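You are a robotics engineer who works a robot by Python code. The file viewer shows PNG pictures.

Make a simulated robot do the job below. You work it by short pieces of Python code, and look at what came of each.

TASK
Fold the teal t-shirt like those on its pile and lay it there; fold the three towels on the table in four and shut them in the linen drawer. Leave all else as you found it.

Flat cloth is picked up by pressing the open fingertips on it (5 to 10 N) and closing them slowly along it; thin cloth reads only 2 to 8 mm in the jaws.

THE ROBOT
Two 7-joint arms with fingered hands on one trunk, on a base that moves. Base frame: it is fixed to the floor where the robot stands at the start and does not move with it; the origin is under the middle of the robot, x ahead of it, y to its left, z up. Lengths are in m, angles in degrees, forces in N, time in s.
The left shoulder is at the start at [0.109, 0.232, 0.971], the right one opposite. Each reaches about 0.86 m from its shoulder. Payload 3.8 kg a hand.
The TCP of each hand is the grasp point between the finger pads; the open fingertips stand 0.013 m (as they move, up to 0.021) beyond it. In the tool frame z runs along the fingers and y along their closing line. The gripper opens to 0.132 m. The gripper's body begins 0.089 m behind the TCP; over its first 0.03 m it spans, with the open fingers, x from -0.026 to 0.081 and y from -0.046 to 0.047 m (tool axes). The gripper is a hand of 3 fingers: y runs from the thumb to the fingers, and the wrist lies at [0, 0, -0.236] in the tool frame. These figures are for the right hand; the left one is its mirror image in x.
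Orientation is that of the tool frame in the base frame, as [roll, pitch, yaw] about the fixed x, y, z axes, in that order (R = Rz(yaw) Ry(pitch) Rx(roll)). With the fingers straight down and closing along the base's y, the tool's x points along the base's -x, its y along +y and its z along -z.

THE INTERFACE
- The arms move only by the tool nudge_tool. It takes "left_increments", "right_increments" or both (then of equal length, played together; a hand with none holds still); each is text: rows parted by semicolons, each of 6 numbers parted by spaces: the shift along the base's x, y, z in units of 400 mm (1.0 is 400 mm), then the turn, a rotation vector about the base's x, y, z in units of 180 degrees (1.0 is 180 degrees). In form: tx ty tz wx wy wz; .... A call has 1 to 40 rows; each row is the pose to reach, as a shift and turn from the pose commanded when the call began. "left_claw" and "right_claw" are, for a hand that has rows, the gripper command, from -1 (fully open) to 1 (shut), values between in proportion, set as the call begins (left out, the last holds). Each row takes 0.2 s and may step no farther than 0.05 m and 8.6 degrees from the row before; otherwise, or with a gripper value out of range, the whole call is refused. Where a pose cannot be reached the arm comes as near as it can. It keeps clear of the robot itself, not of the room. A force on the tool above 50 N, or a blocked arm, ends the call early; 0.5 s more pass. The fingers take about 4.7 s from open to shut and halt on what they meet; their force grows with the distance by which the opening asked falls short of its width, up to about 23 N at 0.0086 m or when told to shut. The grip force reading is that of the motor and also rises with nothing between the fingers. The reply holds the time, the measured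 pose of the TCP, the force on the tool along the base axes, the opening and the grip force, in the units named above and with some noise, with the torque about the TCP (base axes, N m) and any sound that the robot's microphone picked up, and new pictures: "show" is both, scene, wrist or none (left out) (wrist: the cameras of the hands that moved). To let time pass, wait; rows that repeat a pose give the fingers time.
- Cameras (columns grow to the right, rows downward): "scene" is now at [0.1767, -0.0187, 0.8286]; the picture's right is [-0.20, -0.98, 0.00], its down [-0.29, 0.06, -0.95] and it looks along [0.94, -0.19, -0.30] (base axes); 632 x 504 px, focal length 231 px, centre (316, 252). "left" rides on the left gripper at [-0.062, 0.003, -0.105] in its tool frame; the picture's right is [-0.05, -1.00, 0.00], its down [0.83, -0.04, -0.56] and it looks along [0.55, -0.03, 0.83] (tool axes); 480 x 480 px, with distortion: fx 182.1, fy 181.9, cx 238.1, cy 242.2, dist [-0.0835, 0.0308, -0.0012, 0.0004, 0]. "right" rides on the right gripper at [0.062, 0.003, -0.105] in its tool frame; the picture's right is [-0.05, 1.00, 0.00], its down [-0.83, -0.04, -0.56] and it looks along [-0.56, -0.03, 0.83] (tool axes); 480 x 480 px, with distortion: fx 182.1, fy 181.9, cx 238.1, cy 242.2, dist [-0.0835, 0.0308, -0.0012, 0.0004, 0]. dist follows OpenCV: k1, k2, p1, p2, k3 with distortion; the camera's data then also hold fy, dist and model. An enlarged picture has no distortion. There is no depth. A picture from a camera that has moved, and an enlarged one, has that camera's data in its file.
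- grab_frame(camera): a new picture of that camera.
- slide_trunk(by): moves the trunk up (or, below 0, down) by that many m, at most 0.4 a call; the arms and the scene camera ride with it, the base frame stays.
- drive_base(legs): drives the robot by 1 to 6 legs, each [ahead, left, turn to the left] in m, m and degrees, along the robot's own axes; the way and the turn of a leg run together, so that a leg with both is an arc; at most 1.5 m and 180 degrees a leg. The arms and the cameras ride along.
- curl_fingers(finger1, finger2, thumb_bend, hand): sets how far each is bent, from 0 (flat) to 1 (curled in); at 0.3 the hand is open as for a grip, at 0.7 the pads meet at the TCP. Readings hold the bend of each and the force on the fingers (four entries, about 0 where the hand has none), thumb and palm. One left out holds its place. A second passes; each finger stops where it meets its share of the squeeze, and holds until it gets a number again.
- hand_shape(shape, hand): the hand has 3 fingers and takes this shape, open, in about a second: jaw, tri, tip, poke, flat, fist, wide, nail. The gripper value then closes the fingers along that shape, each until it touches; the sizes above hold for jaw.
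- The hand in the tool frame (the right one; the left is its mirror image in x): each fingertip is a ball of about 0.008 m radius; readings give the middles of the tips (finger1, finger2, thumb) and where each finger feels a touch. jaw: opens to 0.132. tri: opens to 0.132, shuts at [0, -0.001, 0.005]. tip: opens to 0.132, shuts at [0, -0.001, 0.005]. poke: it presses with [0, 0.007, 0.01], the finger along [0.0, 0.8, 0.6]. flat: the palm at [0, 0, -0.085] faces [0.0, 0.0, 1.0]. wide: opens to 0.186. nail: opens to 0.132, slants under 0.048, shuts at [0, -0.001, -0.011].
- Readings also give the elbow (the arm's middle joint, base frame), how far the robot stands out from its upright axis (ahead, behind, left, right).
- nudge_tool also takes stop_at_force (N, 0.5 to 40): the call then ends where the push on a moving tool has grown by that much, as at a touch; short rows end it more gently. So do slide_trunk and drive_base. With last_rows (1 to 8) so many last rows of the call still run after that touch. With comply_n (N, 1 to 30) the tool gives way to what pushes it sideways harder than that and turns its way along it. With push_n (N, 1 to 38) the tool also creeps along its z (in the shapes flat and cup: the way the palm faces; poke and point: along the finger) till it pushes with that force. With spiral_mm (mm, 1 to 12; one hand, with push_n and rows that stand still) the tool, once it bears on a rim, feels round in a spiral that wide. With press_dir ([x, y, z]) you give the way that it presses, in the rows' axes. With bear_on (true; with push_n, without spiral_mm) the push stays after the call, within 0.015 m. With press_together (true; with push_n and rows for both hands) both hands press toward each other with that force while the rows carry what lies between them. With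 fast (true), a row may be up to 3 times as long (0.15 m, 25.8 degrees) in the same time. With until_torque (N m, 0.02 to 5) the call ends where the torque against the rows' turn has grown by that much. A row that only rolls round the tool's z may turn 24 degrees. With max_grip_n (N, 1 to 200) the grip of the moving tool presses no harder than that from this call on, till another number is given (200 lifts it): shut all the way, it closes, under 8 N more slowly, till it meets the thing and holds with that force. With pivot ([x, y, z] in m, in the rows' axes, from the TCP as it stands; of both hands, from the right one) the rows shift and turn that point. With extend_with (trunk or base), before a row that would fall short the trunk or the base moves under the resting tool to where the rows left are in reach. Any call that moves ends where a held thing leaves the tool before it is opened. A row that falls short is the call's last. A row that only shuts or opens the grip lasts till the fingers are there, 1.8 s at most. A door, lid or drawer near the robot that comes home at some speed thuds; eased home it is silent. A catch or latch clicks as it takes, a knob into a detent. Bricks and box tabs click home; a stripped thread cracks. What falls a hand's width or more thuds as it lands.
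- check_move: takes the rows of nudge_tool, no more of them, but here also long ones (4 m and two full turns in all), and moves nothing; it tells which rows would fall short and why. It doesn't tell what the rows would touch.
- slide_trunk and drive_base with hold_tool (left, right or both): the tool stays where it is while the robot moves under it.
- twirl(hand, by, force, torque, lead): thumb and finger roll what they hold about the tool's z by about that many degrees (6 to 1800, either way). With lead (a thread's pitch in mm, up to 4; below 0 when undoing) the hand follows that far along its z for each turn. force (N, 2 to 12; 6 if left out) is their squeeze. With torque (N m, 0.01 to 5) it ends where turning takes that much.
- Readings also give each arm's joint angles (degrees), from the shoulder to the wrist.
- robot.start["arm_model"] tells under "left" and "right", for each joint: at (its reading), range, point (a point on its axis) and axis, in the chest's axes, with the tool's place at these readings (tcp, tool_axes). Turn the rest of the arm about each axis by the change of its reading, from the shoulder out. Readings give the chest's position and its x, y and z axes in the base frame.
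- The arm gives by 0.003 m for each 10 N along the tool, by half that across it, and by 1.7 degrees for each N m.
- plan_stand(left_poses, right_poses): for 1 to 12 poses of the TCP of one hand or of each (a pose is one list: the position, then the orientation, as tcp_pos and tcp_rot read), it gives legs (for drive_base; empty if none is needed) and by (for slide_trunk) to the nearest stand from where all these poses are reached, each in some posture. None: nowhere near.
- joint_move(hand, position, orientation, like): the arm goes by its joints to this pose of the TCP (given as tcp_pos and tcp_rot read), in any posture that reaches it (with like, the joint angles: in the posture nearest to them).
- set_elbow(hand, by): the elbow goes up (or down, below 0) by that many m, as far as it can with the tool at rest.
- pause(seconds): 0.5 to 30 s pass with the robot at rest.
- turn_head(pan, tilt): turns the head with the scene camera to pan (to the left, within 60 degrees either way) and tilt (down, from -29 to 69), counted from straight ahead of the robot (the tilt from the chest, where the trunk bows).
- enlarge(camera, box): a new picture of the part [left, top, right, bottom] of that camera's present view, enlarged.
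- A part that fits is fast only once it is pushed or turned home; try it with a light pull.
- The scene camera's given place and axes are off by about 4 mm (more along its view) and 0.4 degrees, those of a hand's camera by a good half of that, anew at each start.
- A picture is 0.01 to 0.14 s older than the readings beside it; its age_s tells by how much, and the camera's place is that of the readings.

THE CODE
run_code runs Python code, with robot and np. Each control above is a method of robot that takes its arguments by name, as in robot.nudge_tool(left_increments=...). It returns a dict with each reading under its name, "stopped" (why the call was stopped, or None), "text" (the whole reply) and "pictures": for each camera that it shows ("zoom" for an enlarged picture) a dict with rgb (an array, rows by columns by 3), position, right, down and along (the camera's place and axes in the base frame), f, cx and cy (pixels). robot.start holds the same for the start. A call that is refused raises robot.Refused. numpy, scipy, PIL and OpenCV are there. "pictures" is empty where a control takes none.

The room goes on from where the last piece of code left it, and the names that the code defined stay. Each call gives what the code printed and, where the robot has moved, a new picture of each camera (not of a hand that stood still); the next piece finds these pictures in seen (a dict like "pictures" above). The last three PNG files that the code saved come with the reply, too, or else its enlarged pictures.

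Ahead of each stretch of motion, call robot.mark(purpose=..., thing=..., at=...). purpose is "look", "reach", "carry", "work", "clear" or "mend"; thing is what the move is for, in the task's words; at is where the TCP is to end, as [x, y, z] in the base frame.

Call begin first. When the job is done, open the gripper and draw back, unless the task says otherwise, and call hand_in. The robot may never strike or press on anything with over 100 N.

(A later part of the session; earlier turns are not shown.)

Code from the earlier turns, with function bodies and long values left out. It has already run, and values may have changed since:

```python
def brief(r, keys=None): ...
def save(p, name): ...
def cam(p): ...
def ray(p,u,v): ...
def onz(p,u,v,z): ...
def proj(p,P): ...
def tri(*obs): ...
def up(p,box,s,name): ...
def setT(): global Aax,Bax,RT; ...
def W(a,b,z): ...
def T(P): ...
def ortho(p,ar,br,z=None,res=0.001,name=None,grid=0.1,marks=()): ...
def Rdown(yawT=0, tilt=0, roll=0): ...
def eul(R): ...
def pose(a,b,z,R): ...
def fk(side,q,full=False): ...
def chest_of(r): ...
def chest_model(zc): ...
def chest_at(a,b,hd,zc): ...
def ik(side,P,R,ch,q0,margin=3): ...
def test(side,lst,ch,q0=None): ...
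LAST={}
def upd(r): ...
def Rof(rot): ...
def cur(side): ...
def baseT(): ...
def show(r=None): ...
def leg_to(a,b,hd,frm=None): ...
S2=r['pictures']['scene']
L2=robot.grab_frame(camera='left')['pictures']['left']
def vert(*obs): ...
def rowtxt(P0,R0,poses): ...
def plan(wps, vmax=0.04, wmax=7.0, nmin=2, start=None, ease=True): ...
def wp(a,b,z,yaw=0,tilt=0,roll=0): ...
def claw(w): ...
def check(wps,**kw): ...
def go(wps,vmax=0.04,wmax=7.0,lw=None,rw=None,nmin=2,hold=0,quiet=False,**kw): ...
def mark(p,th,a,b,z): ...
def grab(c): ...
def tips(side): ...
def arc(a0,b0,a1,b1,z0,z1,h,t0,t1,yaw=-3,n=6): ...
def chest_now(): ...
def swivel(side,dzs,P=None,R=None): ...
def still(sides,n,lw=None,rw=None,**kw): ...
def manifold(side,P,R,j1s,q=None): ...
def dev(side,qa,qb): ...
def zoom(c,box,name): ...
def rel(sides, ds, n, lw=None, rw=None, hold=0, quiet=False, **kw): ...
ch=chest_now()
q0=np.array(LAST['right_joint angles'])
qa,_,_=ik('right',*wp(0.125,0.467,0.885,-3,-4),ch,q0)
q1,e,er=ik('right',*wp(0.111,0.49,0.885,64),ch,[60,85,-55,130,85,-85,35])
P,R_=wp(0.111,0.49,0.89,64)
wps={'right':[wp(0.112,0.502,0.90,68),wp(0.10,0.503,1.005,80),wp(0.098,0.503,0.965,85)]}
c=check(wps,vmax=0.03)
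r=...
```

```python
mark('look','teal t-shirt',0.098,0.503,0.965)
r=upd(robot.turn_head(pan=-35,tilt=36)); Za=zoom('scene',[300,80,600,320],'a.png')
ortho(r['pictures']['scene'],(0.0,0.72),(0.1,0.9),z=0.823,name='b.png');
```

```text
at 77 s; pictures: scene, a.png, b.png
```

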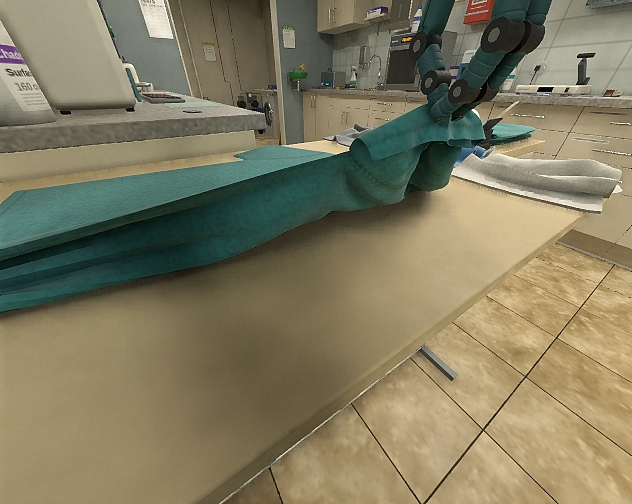

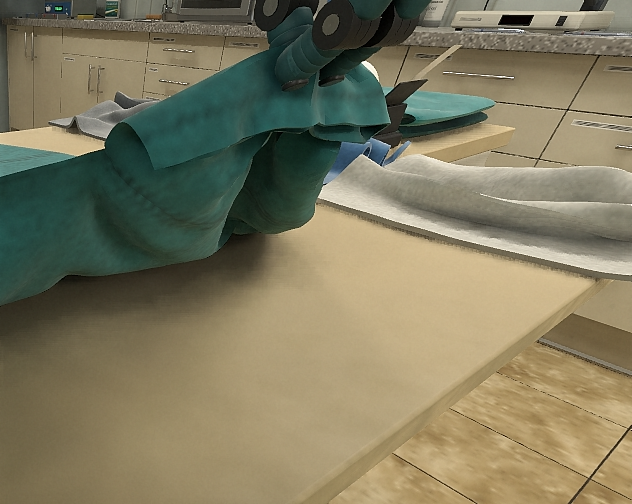

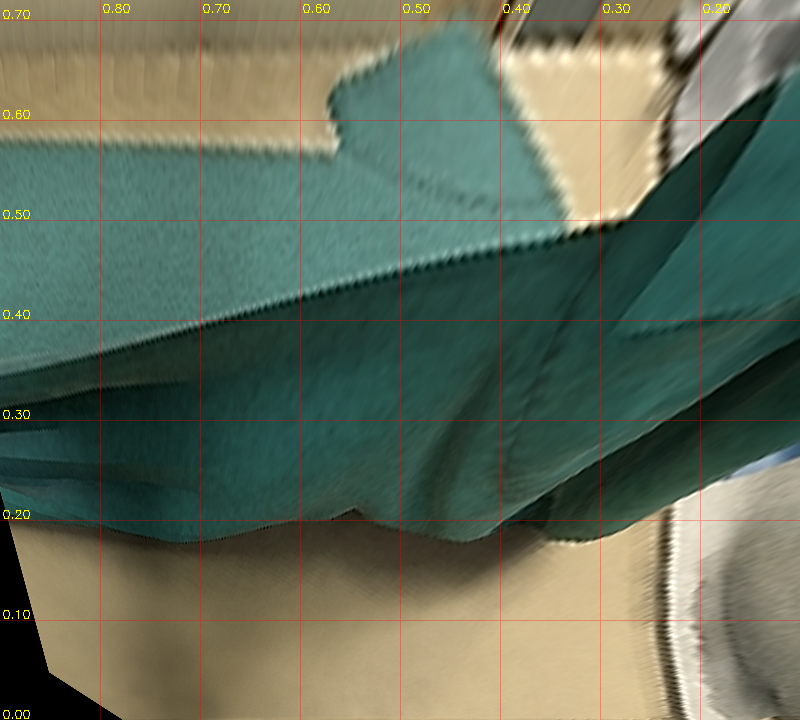

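```python
for yw,rl in ((108,22),(104,15),(100,8)):
    wps={'right':[wp(0.19,0.492,0.96,92,0,rl*0.4),wp(0.275,0.485,0.92,100,0,rl*0.7),wp(0.33,0.482,0.858,yw,0,rl)]}
    c=check(wps,vmax=0.03)
    if 'every row' in c['text']:
        mark('work','teal t-shirt',0.33,0.482,0.858)
        r=go(wps,vmax=0.03)
        ortho(grab('right'),(0.1,0.5),(0.2,0.75),z=0.825,res=0.0005,grid=0.05,name='a.png');ortho(grab('scene'),(0.0,0.72),(0.1,0.9),z=0.823,name='b.png');break
```

```text
10 rows: every row is in reach
right fingertips at the last pose, as now bent (base frame): [[0.838, 0.559, 0.855], [0.839, 0.583, 0.854], [0.851, 0.57, 0.851]]
EXTRA ["right joints allow a turn about the tool's z of: [340.0, 0.0]"]
t 79.9 stopped: None {}
  left T [0.2697 0.9534 0.8577] z [-0.7   0.04 -0.72] y [-0.72  0.04  0.7 ] F [ 0.1  1.3 -0.1] w 0.0 g 23.1 ff [0.0, 0.0, 0.0, 0.1, 0.0, 0.0] q [103, 27, -93, 34, -59, 116, 23]
  right T [0.3304 0.4812 0.8579] z [-0.36 -0.11 -0.93] y [-0.88 -0.29  0.37] F [0.1 0.  0.3] w 0.0 g 22.8 ff [0.0, 0.0, 0.1, 0.0, 0.1, 0.0] q [91, 55, -68, 61, 91, -107, -170]
  base [-0.223  0.784  2.1  ] chest [0.462, 1.0456, 1.1271] trunk [-0.424, 0.057]
at 80 s; pictures: scene, right, a.png, b.png
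```

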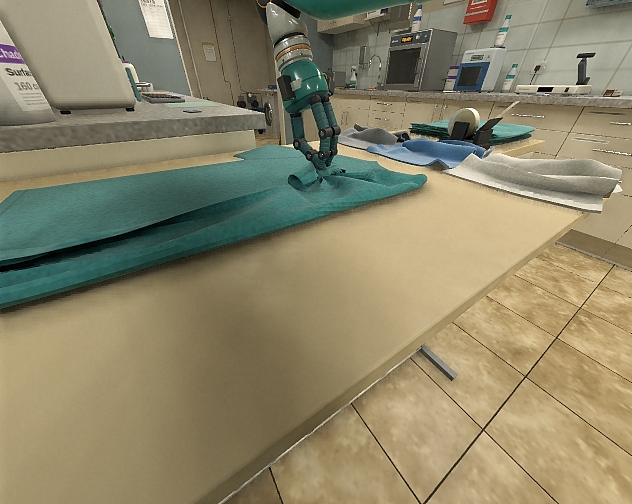

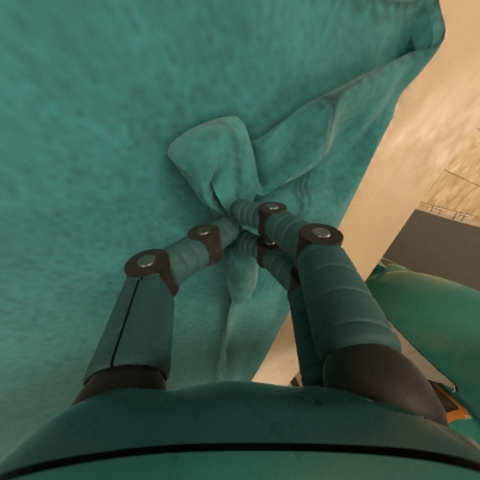

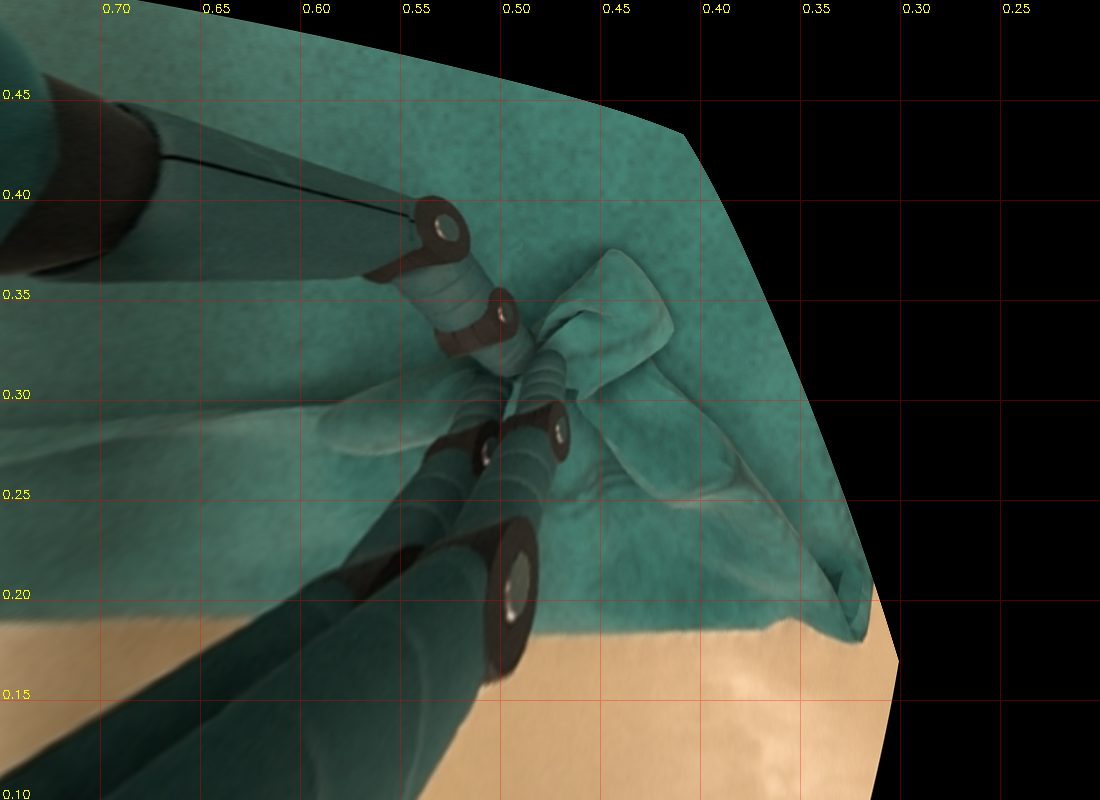

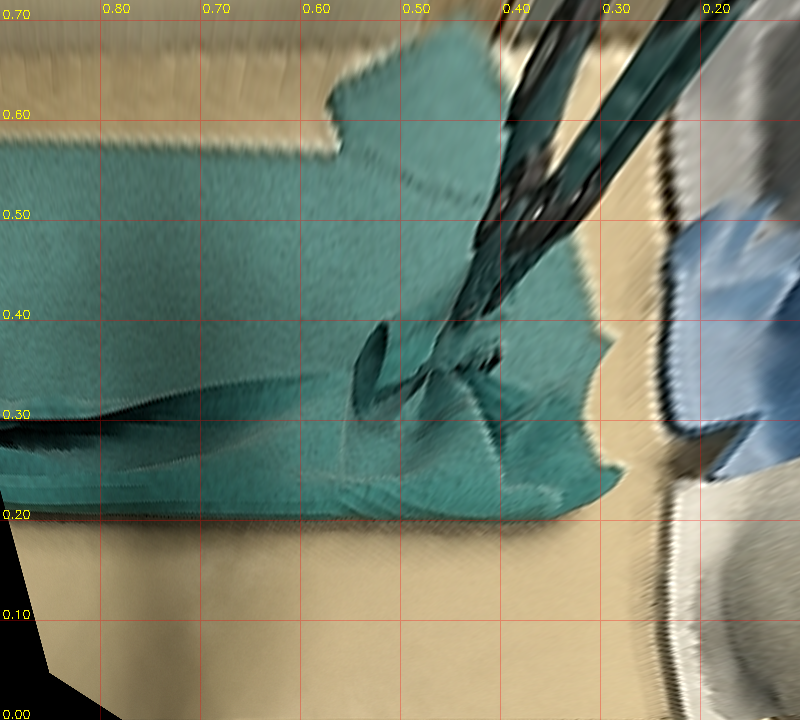

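```python
mark('clear','teal t-shirt',0.37,0.48,0.97)
r=still(['left','right'],4,lw=0.036,rw=0.036)
wps={'left':[wp(0.30,0.952,0.856,87,0,30),wp(0.345,0.945,0.872,87,0,12),wp(0.37,0.92,0.97,87,0,0)],'right':[wp(0.355,0.485,0.858,104,0,12),wp(0.385,0.487,0.875,98,0,0),wp(0.37,0.48,0.97,90,0,0)]}
c=check(wps,vmax=0.03)
if 'every row' in c['text']:
    r=go(wps,vmax=0.03)
    ortho(grab('right'),(0.1,0.75),(0.2,1.05),z=0.825,name='a.png');ortho(grab('left'),(0.1,0.75),(0.2,1.05),z=0.825,name='b.png');ortho(grab('scene'),(0.1,0.75),(0.2,1.05),z=0.825,name='c.png')
```

```text
EXTRA ['left_mean force: [0.68, 1.23, -0.16]', 'right_mean force: [0.15, -0.37, 0.27]']
t 81.7 stopped: None {}
  left T [0.2697 0.9535 0.8575] z [-0.7   0.04 -0.72] y [-0.72  0.04  0.7 ] F [ 0.3  1.3 -0.2] w 0.0366 g 0.0 ff [0.0, 0.0, 0.1, 0.0, 0.0, 0.0] q [103, 27, -93, 34, -59, 116, 23]
  right T [0.3303 0.4815 0.8581] z [-0.35 -0.11 -0.93] y [-0.88 -0.29  0.37] F [ 0.4 -0.4  0.3] w 0.0367 g 0.0 ff [0.1, 0.0, 0.1, 0.0, 0.1, 0.0] q [91, 55, -68, 61, 91, -107, -170]
  base [-0.223  0.784  2.1  ] chest [0.4622, 1.0457, 1.1271] trunk [-0.424, 0.057]
9 rows: every row is in reach
left fingertips at the last pose, as now bent (base frame): [[1.022, 0.986, 0.965], [1.013, 0.964, 0.965], [1.066, 0.953, 0.966]]
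right fingertips at the last pose, as now bent (base frame): [[0.853, 0.553, 0.965], [0.861, 0.575, 0.965], [0.906, 0.545, 0.966]]
EXTRA ["left joints allow a turn about the tool's z of: [210.0, -150.0]", "right joints allow a turn about the tool's z of: [320.0, -20.0]"]
t 84.0 stopped: None {}
  left T [0.3699 0.9198 0.9702] z [ 0.01 -0.   -1.  ] y [-1.    0.05 -0.01] F [0. 0. 0.] w 0.0366 g 0.1 ff [0.0, 0.0, 0.0, 0.1, 0.0, 0.0] q [120, 46, -91, 69, -72, 85, 42]
  right T [0.3698 0.4805 0.9697] z [ 0. -0. -1.] y [-1.  0. -0.] F [0.1 0.  0. ] w 0.0367 g 0.0 ff [0.1, 0.0, 0.0, 0.0, 0.0, 0.0] q [96, 68, -60, 76, 91, -99, -147]
  base [-0.223  0.784  2.1  ] chest [0.4618, 1.0458, 1.1278] trunk [-0.424, 0.057]
at 84 s; pictures: scene, right, left, a.png, b.png, c.png
```

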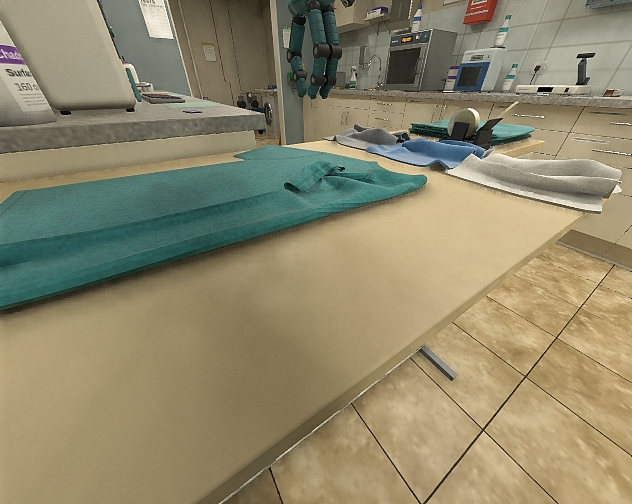

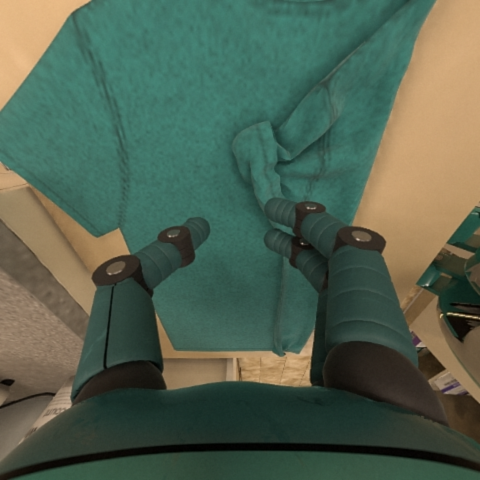

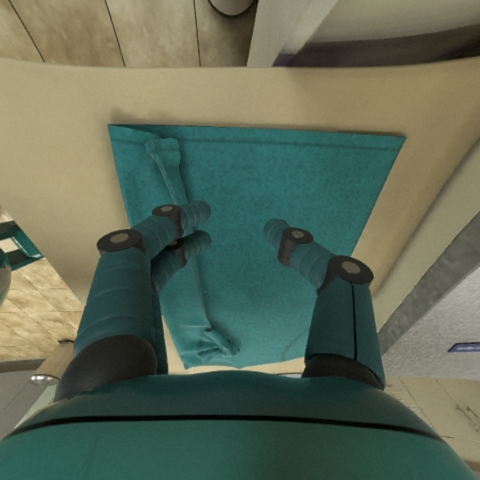

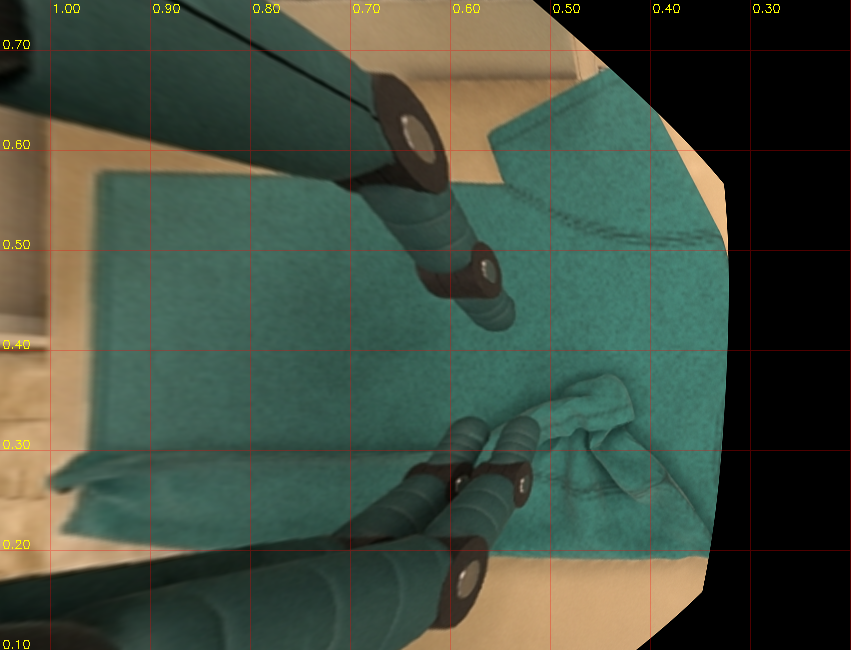

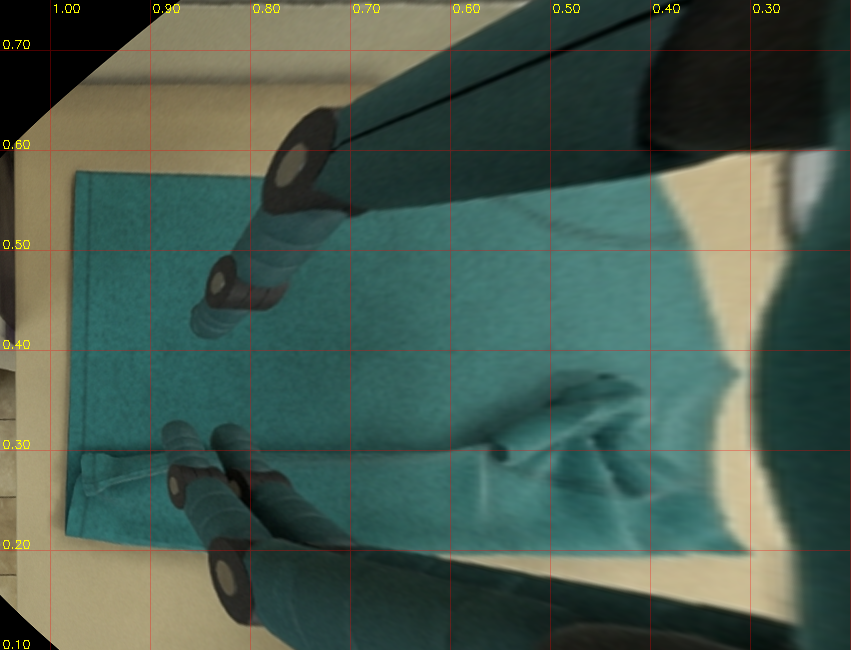

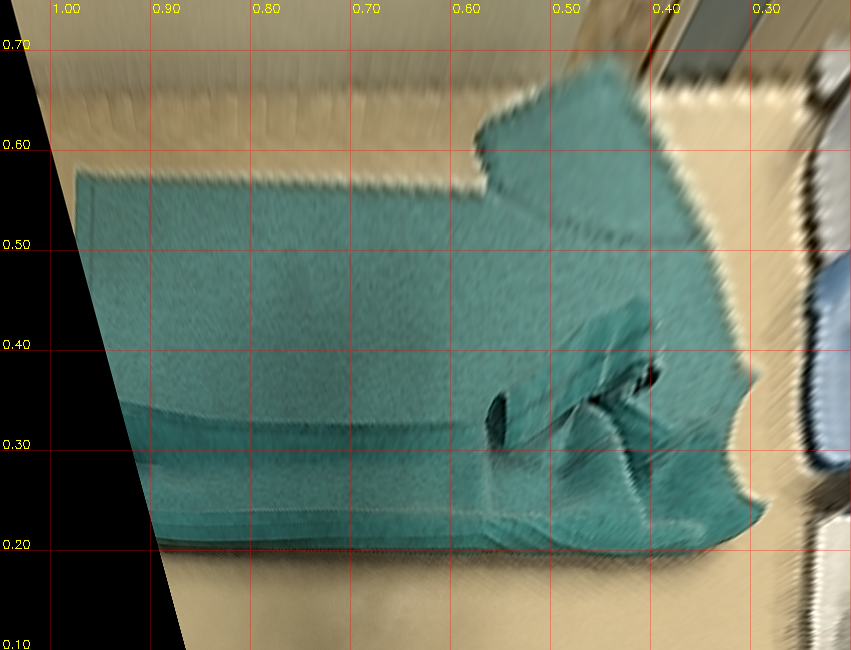

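```python
Za=zoom('right',[200,20,420,240],'a.png');Zb=zoom('left',[90,100,230,240],'b.png');Zc=zoom('scene',[240,110,440,270],'c.png')
```

```text
at 84 s; pictures: a.png, b.png, c.png
```

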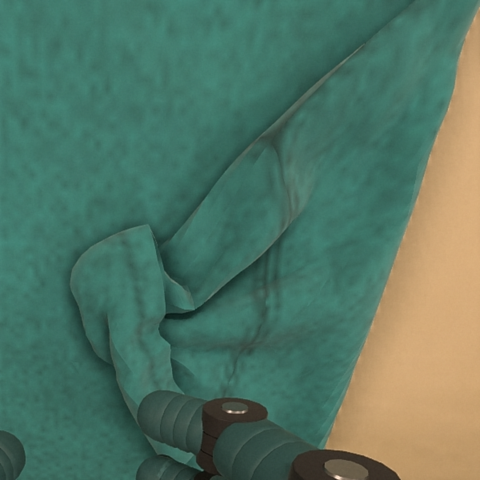

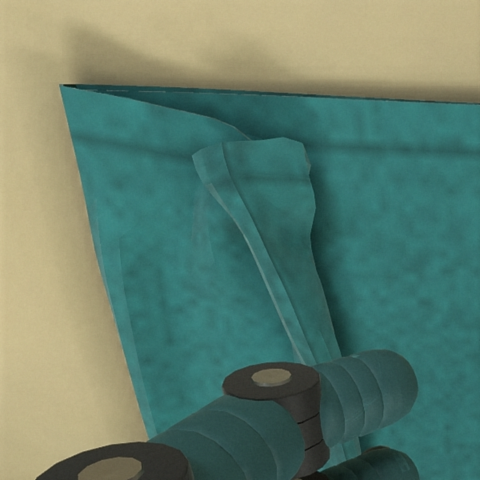

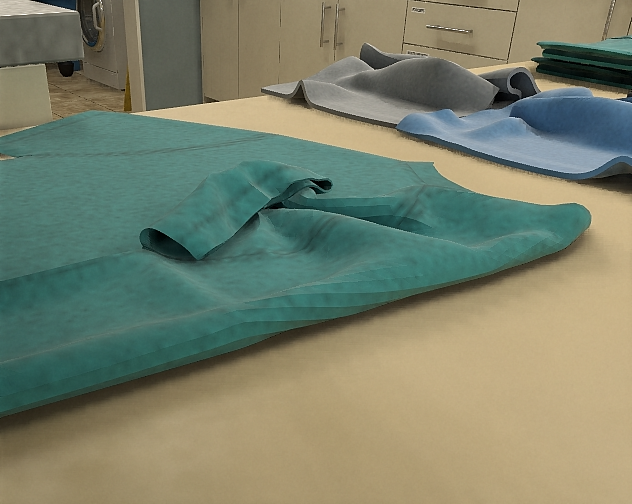

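```python
w1={'left':[wp(0.30,0.94,0.90,87),wp(0.288,0.943,0.846,87)],'right':[wp(0.338,0.482,0.90,100),wp(0.332,0.48,0.85,102)]}
w2={'left':[wp(0.345,0.942,0.845,87),wp(0.385,0.94,0.846,87),wp(0.39,0.93,0.90,87)],'right':[wp(0.38,0.50,0.847,102),wp(0.42,0.52,0.847,100),wp(0.42,0.51,0.90,97)]}
c=check({s:w1[s]+w2[s] for s in w1},vmax=0.025)
if 'every row' in c['text']:
    mark('work','teal t-shirt',0.42,0.52,0.847)
    r=go(w1,vmax=0.02,lw=0.085,rw=0.09,hold=2)
    Za=zoom('right',[120,100,380,330],'a.png');Zb=zoom('left',[120,100,380,330],'b.png')
```

```text
16 rows: every row is in reach
left fingertips at the last pose, as now bent (base frame): [[1.045, 0.988, 0.895], [1.035, 0.966, 0.895], [1.088, 0.955, 0.895]]
right fingertips at the last pose, as now bent (base frame): [[0.91, 0.559, 0.895], [0.916, 0.582, 0.895], [0.965, 0.557, 0.896]]
EXTRA ['left_mean force: [-0.22, -0.35, -0.11]', 'right_mean force: [0.06, 0.2, 0.11]', "left joints allow a turn about the tool's z of: [230.0, -140.0]", "right joints allow a turn about the tool's z of: [320.0, -10.0]"]
t 86.3 stopped: None {}
  left T [0.2878 0.9426 0.8452] z [-0.01 -0.   -1.  ] y [-1.    0.06  0.01] F [-0.  -0.4 -0.2] w 0.0831 g 0.1 ff [0.1, 0.1, 0.0, 0.0, 0.1, 0.1] q [110, 55, -97, 95, -82, 70, 56]
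  right T [0.3326 0.4798 0.8502] z [-0.01 -0.   -1.  ] y [-0.98 -0.21  0.01] F [-0.1  0.3  0.1] w 0.087 g 0.0 ff [0.0, 0.1, 0.1, 0.0, 0.0, 0.1] q [82, 70, -60, 88, 87, -87, -154]
  base [-0.223  0.784  2.1  ] chest [0.4619, 1.0458, 1.1276] trunk [-0.424, 0.057]
at 86 s; pictures: scene, right, left, a.png, b.png
```

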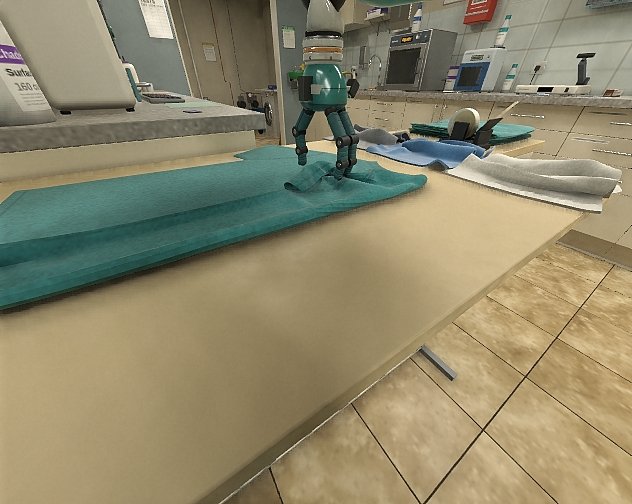

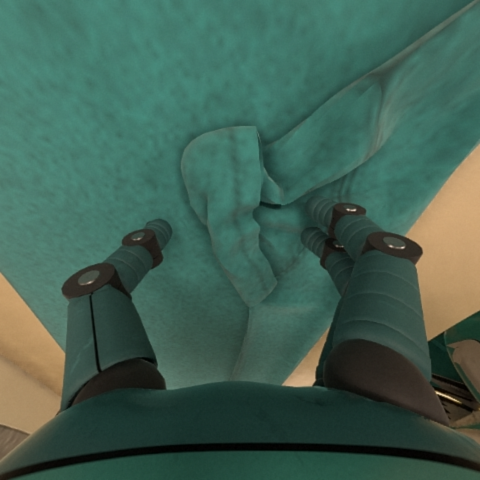

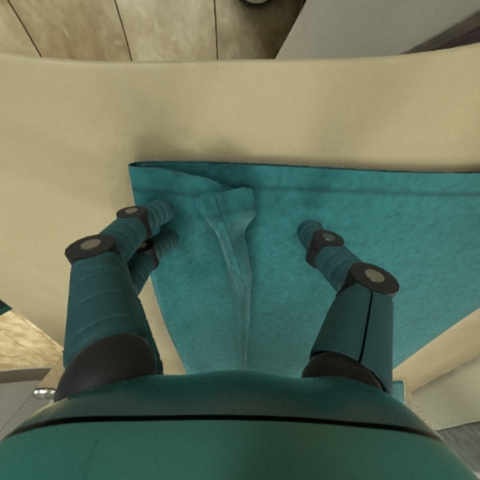

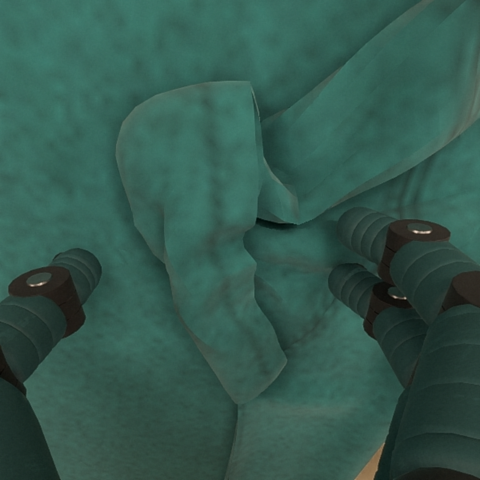

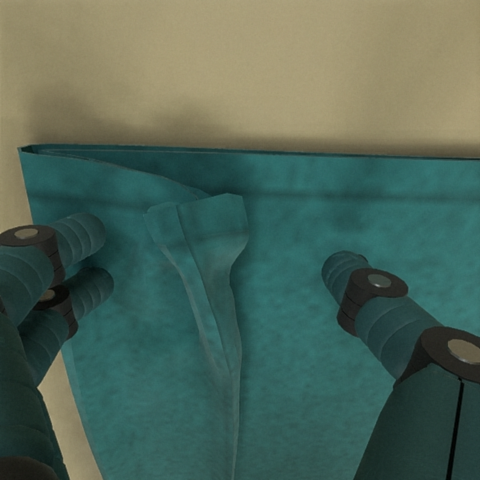

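```python
w2={'left':[wp(0.31,0.945,0.842,87),wp(0.35,0.944,0.841,87),wp(0.388,0.942,0.841,87),wp(0.395,0.94,0.88,87)],'right':[wp(0.35,0.487,0.847,102),wp(0.39,0.503,0.844,102),wp(0.435,0.52,0.843,100),wp(0.435,0.52,0.885,99)]}
c=check(w2,vmax=0.015)
if 'every row' in c['text']:
    r=go(w2,vmax=0.015)
    Za=zoom('right',[150,60,430,330],'a.png');Zb=zoom('left',[80,100,340,330],'b.png');Zc=zoom('scene',[240,110,440,270],'c.png')
```

```text
14 rows: every row is in reach
left fingertips at the last pose, as now bent (base frame): [[1.032, 1.006, 0.875], [1.022, 0.984, 0.875], [1.12, 0.953, 0.876]]
right fingertips at the last pose, as now bent (base frame): [[0.901, 0.568, 0.88], [0.907, 0.591, 0.88], [1.009, 0.557, 0.881]]
EXTRA ["left joints allow a turn about the tool's z of: [210.0, -140.0]", "right joints allow a turn about the tool's z of: [340.0, 0.0]"]
t 89.6 stopped: None {}
  left T [0.3953 0.9407 0.8802] z [-0.  0. -1.] y [-1.    0.06  0.  ] F [ 0.4 -0.   0.1] w 0.0831 g 0.1 ff [0.0, 0.0, 0.0, 0.1, 0.0, 0.1] q [111, 42, -92, 62, -76, 79, 36]
  right T [0.4351 0.5199 0.8854] z [ 0. -0. -1.] y [-0.99 -0.16 -0.  ] F [0.1 0.3 0. ] w 0.087 g 0.0 ff [0.0, 0.0, 0.0, 0.1, 0.0, 0.1] q [95, 51, -63, 53, 84, -92, -164]
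  base [-0.223  0.784  2.1  ] chest [0.462, 1.0458, 1.1271] trunk [-0.424, 0.057]
at 90 s; pictures: scene, right, left, a.png, b.png, c.png
```

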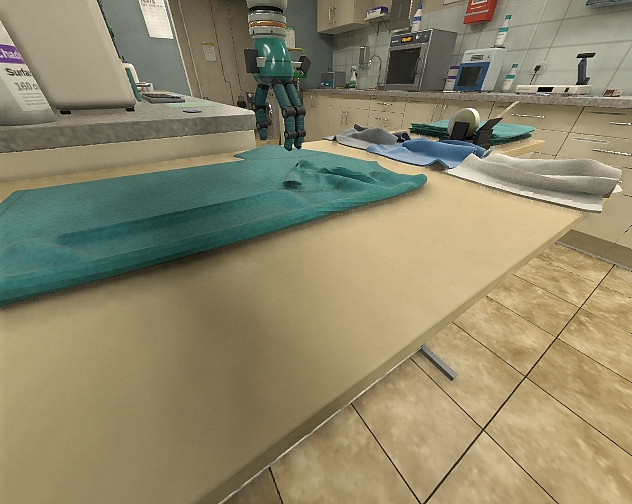

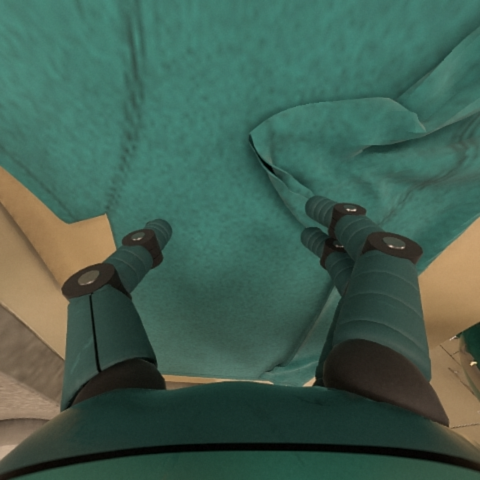

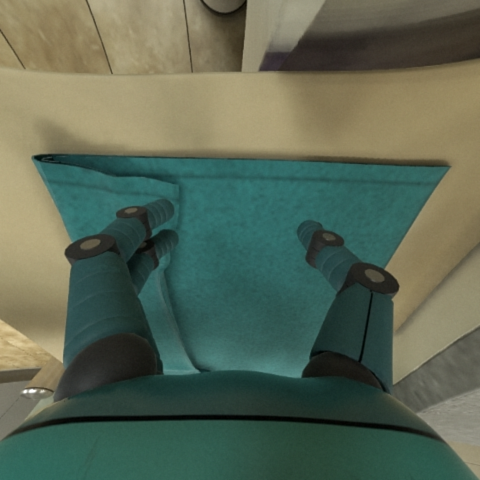

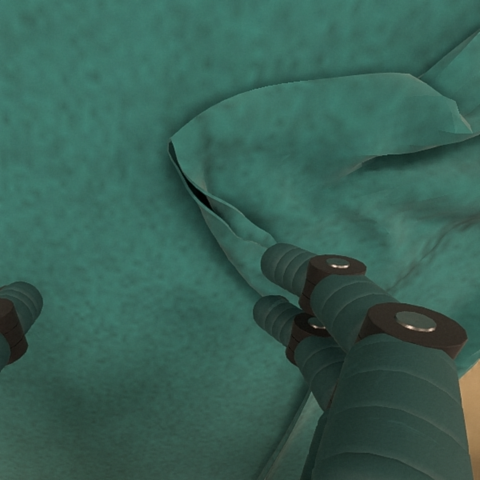

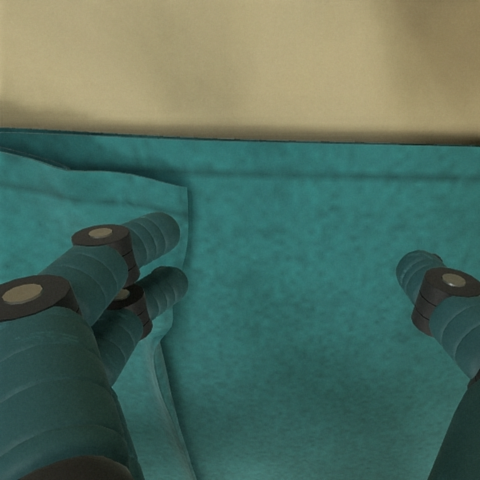

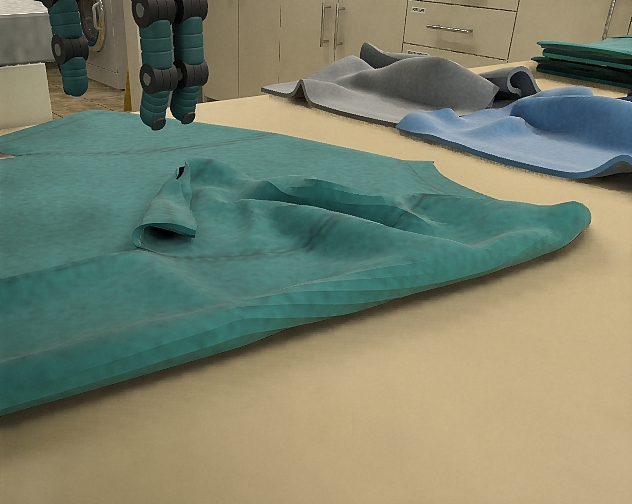

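```python
w1={'left':[wp(0.31,0.885,0.88,87),wp(0.285,0.865,0.846,87)],'right':[wp(0.30,0.445,0.89,92),wp(0.262,0.425,0.848,87)]}
c=check({'left':w1['left']+[wp(0.135,0.87,0.838,90)],'right':w1['right']+[wp(0.135,0.43,0.838,90)]},vmax=0.03)
if 'every row' in c['text']:
    mark('reach','teal t-shirt',0.262,0.425,0.84)
    r=go(w1,vmax=0.03,quiet=True)
    mark('work','teal t-shirt',0.135,0.43,0.84)
    r=rel(['left','right'],{},1,hold=5,push_n=4)
    r=rel(['left','right'],{'left':(-0.148,0.004,0),'right':(-0.127,0.004,0)},12,push_n=4)
    ortho(grab('scene'),(0.0,0.75),(0.2,1.05),z=0.823,name='c.png')
```

```text
14 rows: every row is in reach
left fingertips at the last pose, as now bent (base frame): [[0.761, 1.033, 0.833], [0.753, 1.01, 0.833], [0.853, 0.985, 0.834]]
right fingertips at the last pose, as now bent (base frame): [[0.59, 0.602, 0.833], [0.599, 0.625, 0.833], [0.694, 0.574, 0.834]]
EXTRA ["left joints allow a turn about the tool's z of: [230.0, -110.0]", "right joints allow a turn about the tool's z of: [310.0, -30.0]"]
EXTRA ['left_mean force: [0.01, -0.13, 0.58]', 'right_mean force: [0.31, 0.14, 0.33]']
t 93.5 stopped: None {}
  left T [0.2846 0.8648 0.8377] z [ 0.  0. -1.] y [-1.    0.05 -0.  ] F [ 0.1 -0.4  1.4] w 0.0833 g 0.0 ff [0.0, 0.1, 0.0, 0.1, 0.0, 0.0] q [112, 44, -96, 91, -82, 70, 64]
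  right T [0.2617 0.4248 0.8389] z [ 0.    0.01 -1.  ] y [-1.    0.05  0.  ] F [0.2 0.3 0.6] w 0.087 g 0.1 ff [0.0, 0.0, 0.1, 0.0, 0.1, 0.0] q [72, 86, -59, 103, 90, -79, -139]
  base [-0.223  0.784  2.1  ] chest [0.4621, 1.0457, 1.1267] trunk [-0.424, 0.057]
t 96.4 stopped: None {}
  left T [0.1371 0.8687 0.8366] z [-0.  0. -1.] y [-1.    0.05  0.  ] F [ 1.6 -0.5  4.9] w 0.0853 g 0.1 ff [0.0, 0.0, 0.1, 0.0, 0.0, 0.0] q [113, 50, -98, 124, -92, 68, 93]
  right T [0.1347 0.4295 0.8322] z [ 0. -0. -1.] y [-1.    0.05 -0.  ] F [1.2 0.3 3.3] w 0.0896 g 0.1 ff [0.1, 0.0, 0.0, 0.0, 0.0, 0.0] q [61, 103, -59, 131, 87, -67, -127]
  base [-0.223  0.784  2.1  ] chest [0.4621, 1.0458, 1.1267] trunk [-0.424, 0.057]
at 96 s; pictures: scene, right, left, c.png
```

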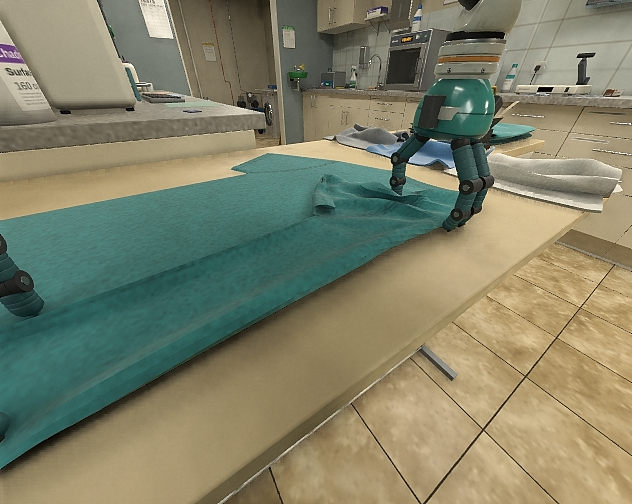

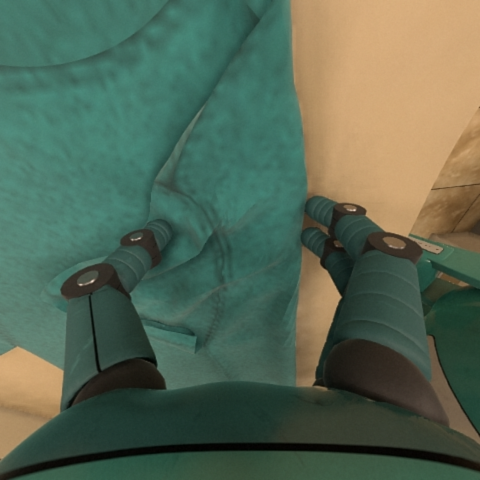

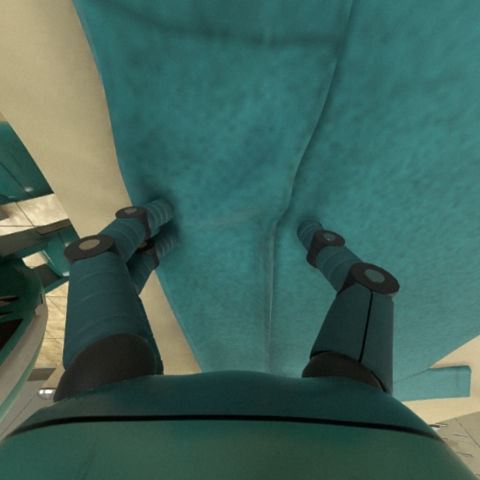

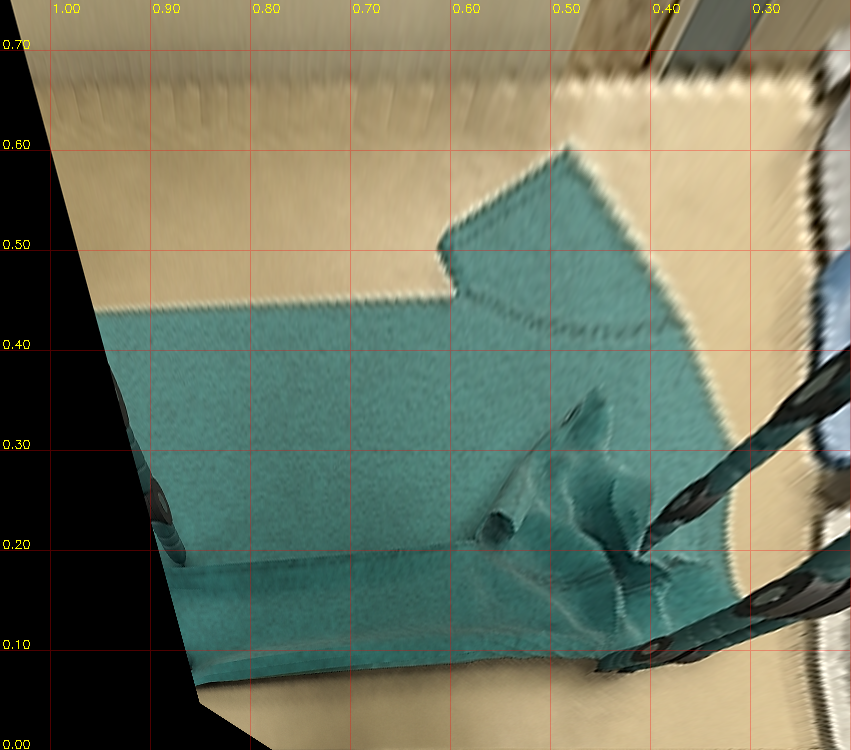

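```python
wps={'left':[wp(0.15,0.875,0.885,75),wp(0.24,0.91,0.92,0),wp(0.325,0.945,0.915,-88)],'right':[wp(0.15,0.435,0.885,77),wp(0.30,0.48,0.92,15),wp(0.455,0.515,0.915,-55)]}
c=check(wps,wmax=7.5)
if 'every row' in c['text']:
    mark('reach','teal t-shirt',0.54,0.517,0.915)
    r=go(wps,wmax=7.5,lw=0.026,rw=0.026,quiet=True)
    r=upd(robot.drive_base(legs=[[0.08,0,0]])); show(r)
    ortho(grab('right'),(0.0,0.7),(0.2,0.8),z=0.823,name='a.png',marks=[t[:2] for t in tips('right')]);ortho(grab('left'),(0.0,0.7),(0.5,1.1),z=0.823,name='b.png',marks=[t[:2] for t in tips('left')])
    print(T(LAST['left_elbow']))
```

```text
24 rows: every row is in reach
left fingertips at the last pose, as now bent (base frame): [[1.052, 0.976, 0.908], [1.06, 0.999, 0.907], [0.959, 1.022, 0.91]]
right fingertips at the last pose, as now bent (base frame): [[1.021, 0.58, 0.909], [1.027, 0.557, 0.909], [0.92, 0.543, 0.909]]
EXTRA ["left joints allow a turn about the tool's z of: [40.0, -300.0]", "right joints allow a turn about the tool's z of: [190.0, -150.0]"]
t 103.2 stopped: None {}
  left T [0.4026 0.9473 0.9127] z [-0.01  0.   -1.  ] y [ 1.    0.03 -0.01] F [ 0.4 -0.5 -0.3] w 0.0253 g 0.1 ff [0.1, 0.0, 0.1, 0.1, 0.1, 0.0] q [109, 54, -84, 86, -81, 84, -125]
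  right T [0.532  0.5168 0.9123] z [-0. -0. -1.] y [ 0.82  0.57 -0.  ] F [0.2 0.1 0.1] w 0.0258 g 0.1 ff [0.0, 0.1, 0.0, 0.0, 0.0, 0.0] q [99, 46, -59, 41, 80, -95, -17]
  base [-0.143  0.784  2.   ] chest [0.5355, 1.0197, 1.1276] trunk [-0.425, 0.057]
[0.20277784 1.16533178 1.18      ]
at 103 s; pictures: scene, right, left, a.png, b.png
```

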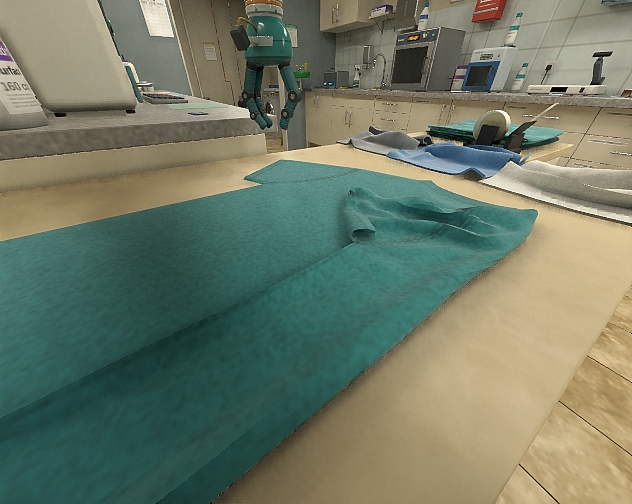

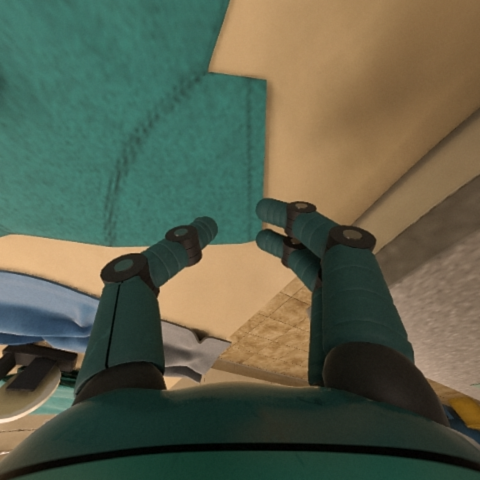

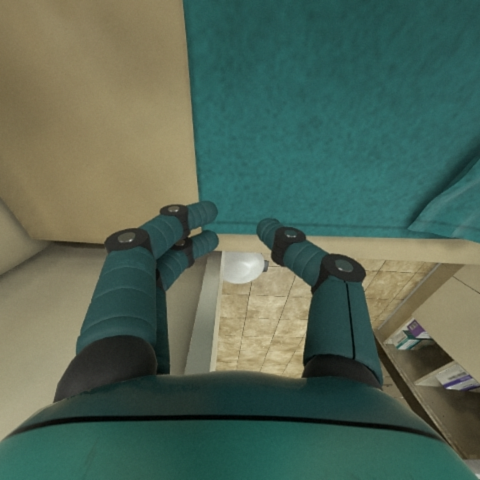

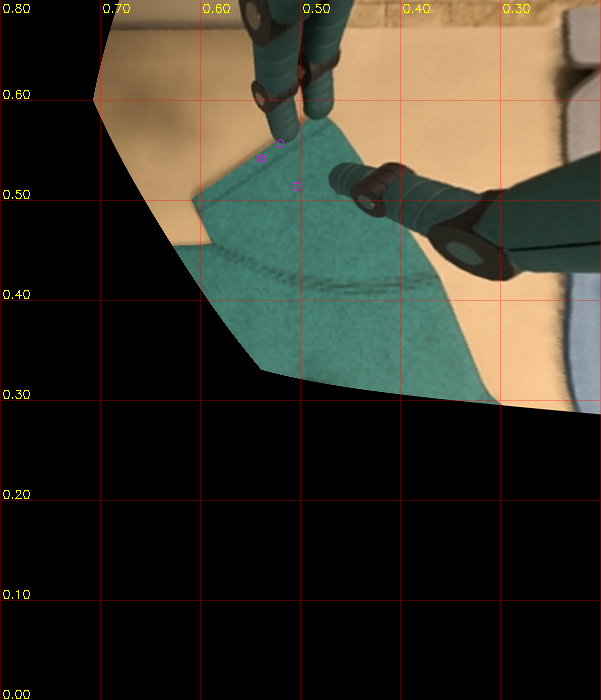

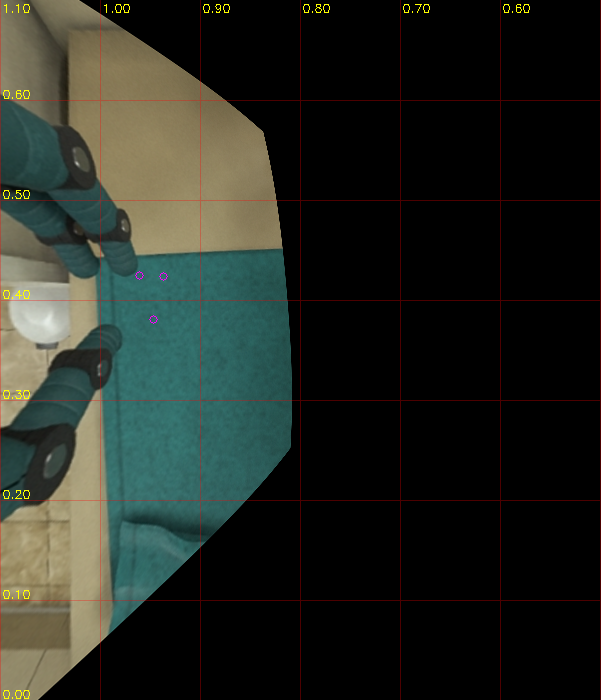

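```python
Lp=seen['left']; Za=zoom('left',[120,230,300,400],'a.png')
print(vert((Lp,218,330),(S2,90,115)), vert((Lp,197,330),(S2,175,90)), vert((Lp,197,330),(L2,176,25)))
ch=chest_now()
q,e,er=ik('left',*wp(0.416,0.968,0.835,-88),ch,LAST['left_joint angles']); print(np.round(q),[T(ch[0]+ch[1]@p).round(3) for p in fk('left',q,True)[2][3:]])
```

```text
[0.419 1.24  0.   ] [0.436 1.069 0.   ] [0.435 1.059 0.   ]
[ 102.   52.  -86.   82.  -86.   76. -129.] [array([0.205, 1.169, 1.141]), array([0.288, 1.117, 1.12 ]), array([0.416, 0.968, 1.071]), array([0.416, 0.968, 1.016])]
at 103 s; pictures: a.png
```

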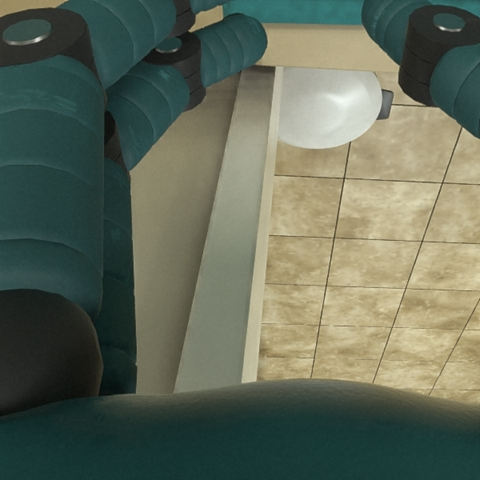

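```python
def pinch(sides,shift,push=6,w0=0.026,pre=5):
    r=rel(sides,{},1,hold=pre,push_n=push,quiet=True)
    for k in range(2):
        if all(LAST[s+'_contact_force'][2]>push*0.6 for s in sides): break
        r=rel(sides,{},1,hold=2,push_n=push,quiet=True)
    n=int(np.ceil(w0/0.028/0.2))+2
    kw={('lw' if s=='left' else 'rw'):0 for s in sides}
    return rel(sides,shift,n,hold=1,push_n=push,**kw)
wps={'left':[wp(0.416,0.955,0.87,-88),wp(0.417,0.955,0.838,-88)],'right':[wp(0.529,0.517,0.87,-57),wp(0.528,0.517,0.838,-57)]}
c=check(wps,vmax=0.025)
if 'every row' in c['text']:
    mark('reach','teal t-shirt',0.528,0.517,0.838)
    r=go(wps,vmax=0.025)
    ortho(grab('right'),(0.4,0.65),(0.4,0.65),z=0.823,res=0.0005,grid=0.05,name='a.png',marks=[t[:2] for t in tips('right')]);ortho(grab('left'),(0.3,0.55),(0.82,1.07),z=0.823,res=0.0005,grid=0.05,name='b.png',marks=[t[:2] for t in tips('left')])
```

```text
4 rows: every row is in reach
left fingertips at the last pose, as now bent (base frame): [[1.113, 0.962, 0.834], [1.121, 0.985, 0.834], [1.076, 0.988, 0.835]]
right fingertips at the last pose, as now bent (base frame): [[1.058, 0.548, 0.834], [1.063, 0.525, 0.834], [1.019, 0.528, 0.835]]
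EXTRA ["left joints allow a turn about the tool's z of: [40.0, -300.0]", "right joints allow a turn about the tool's z of: [190.0, -150.0]"]
t 104.5 stopped: None {}
  left T [0.4164 0.9549 0.839 ] z [-0. -0. -1.] y [ 1.    0.03 -0.  ] F [ 0.  -0.1  0.1] w 0.0253 g 0.1 ff [0.1, 0.0, 0.1, 0.0, 0.1, 0.0] q [102, 50, -85, 81, -86, 77, -128]
  right T [0.5277 0.5173 0.839 ] z [ 0.  0. -1.] y [0.84 0.55 0.  ] F [-0.   0.3  0. ] w 0.0258 g 0.1 ff [0.0, 0.0, 0.0, 0.0, 0.1, 0.0] q [92, 44, -59, 42, 78, -89, -15]
  base [-0.143  0.784  2.   ] chest [0.5345, 1.0202, 1.1275] trunk [-0.425, 0.057]
at 104 s; pictures: scene, right, left, a.png, b.png
```

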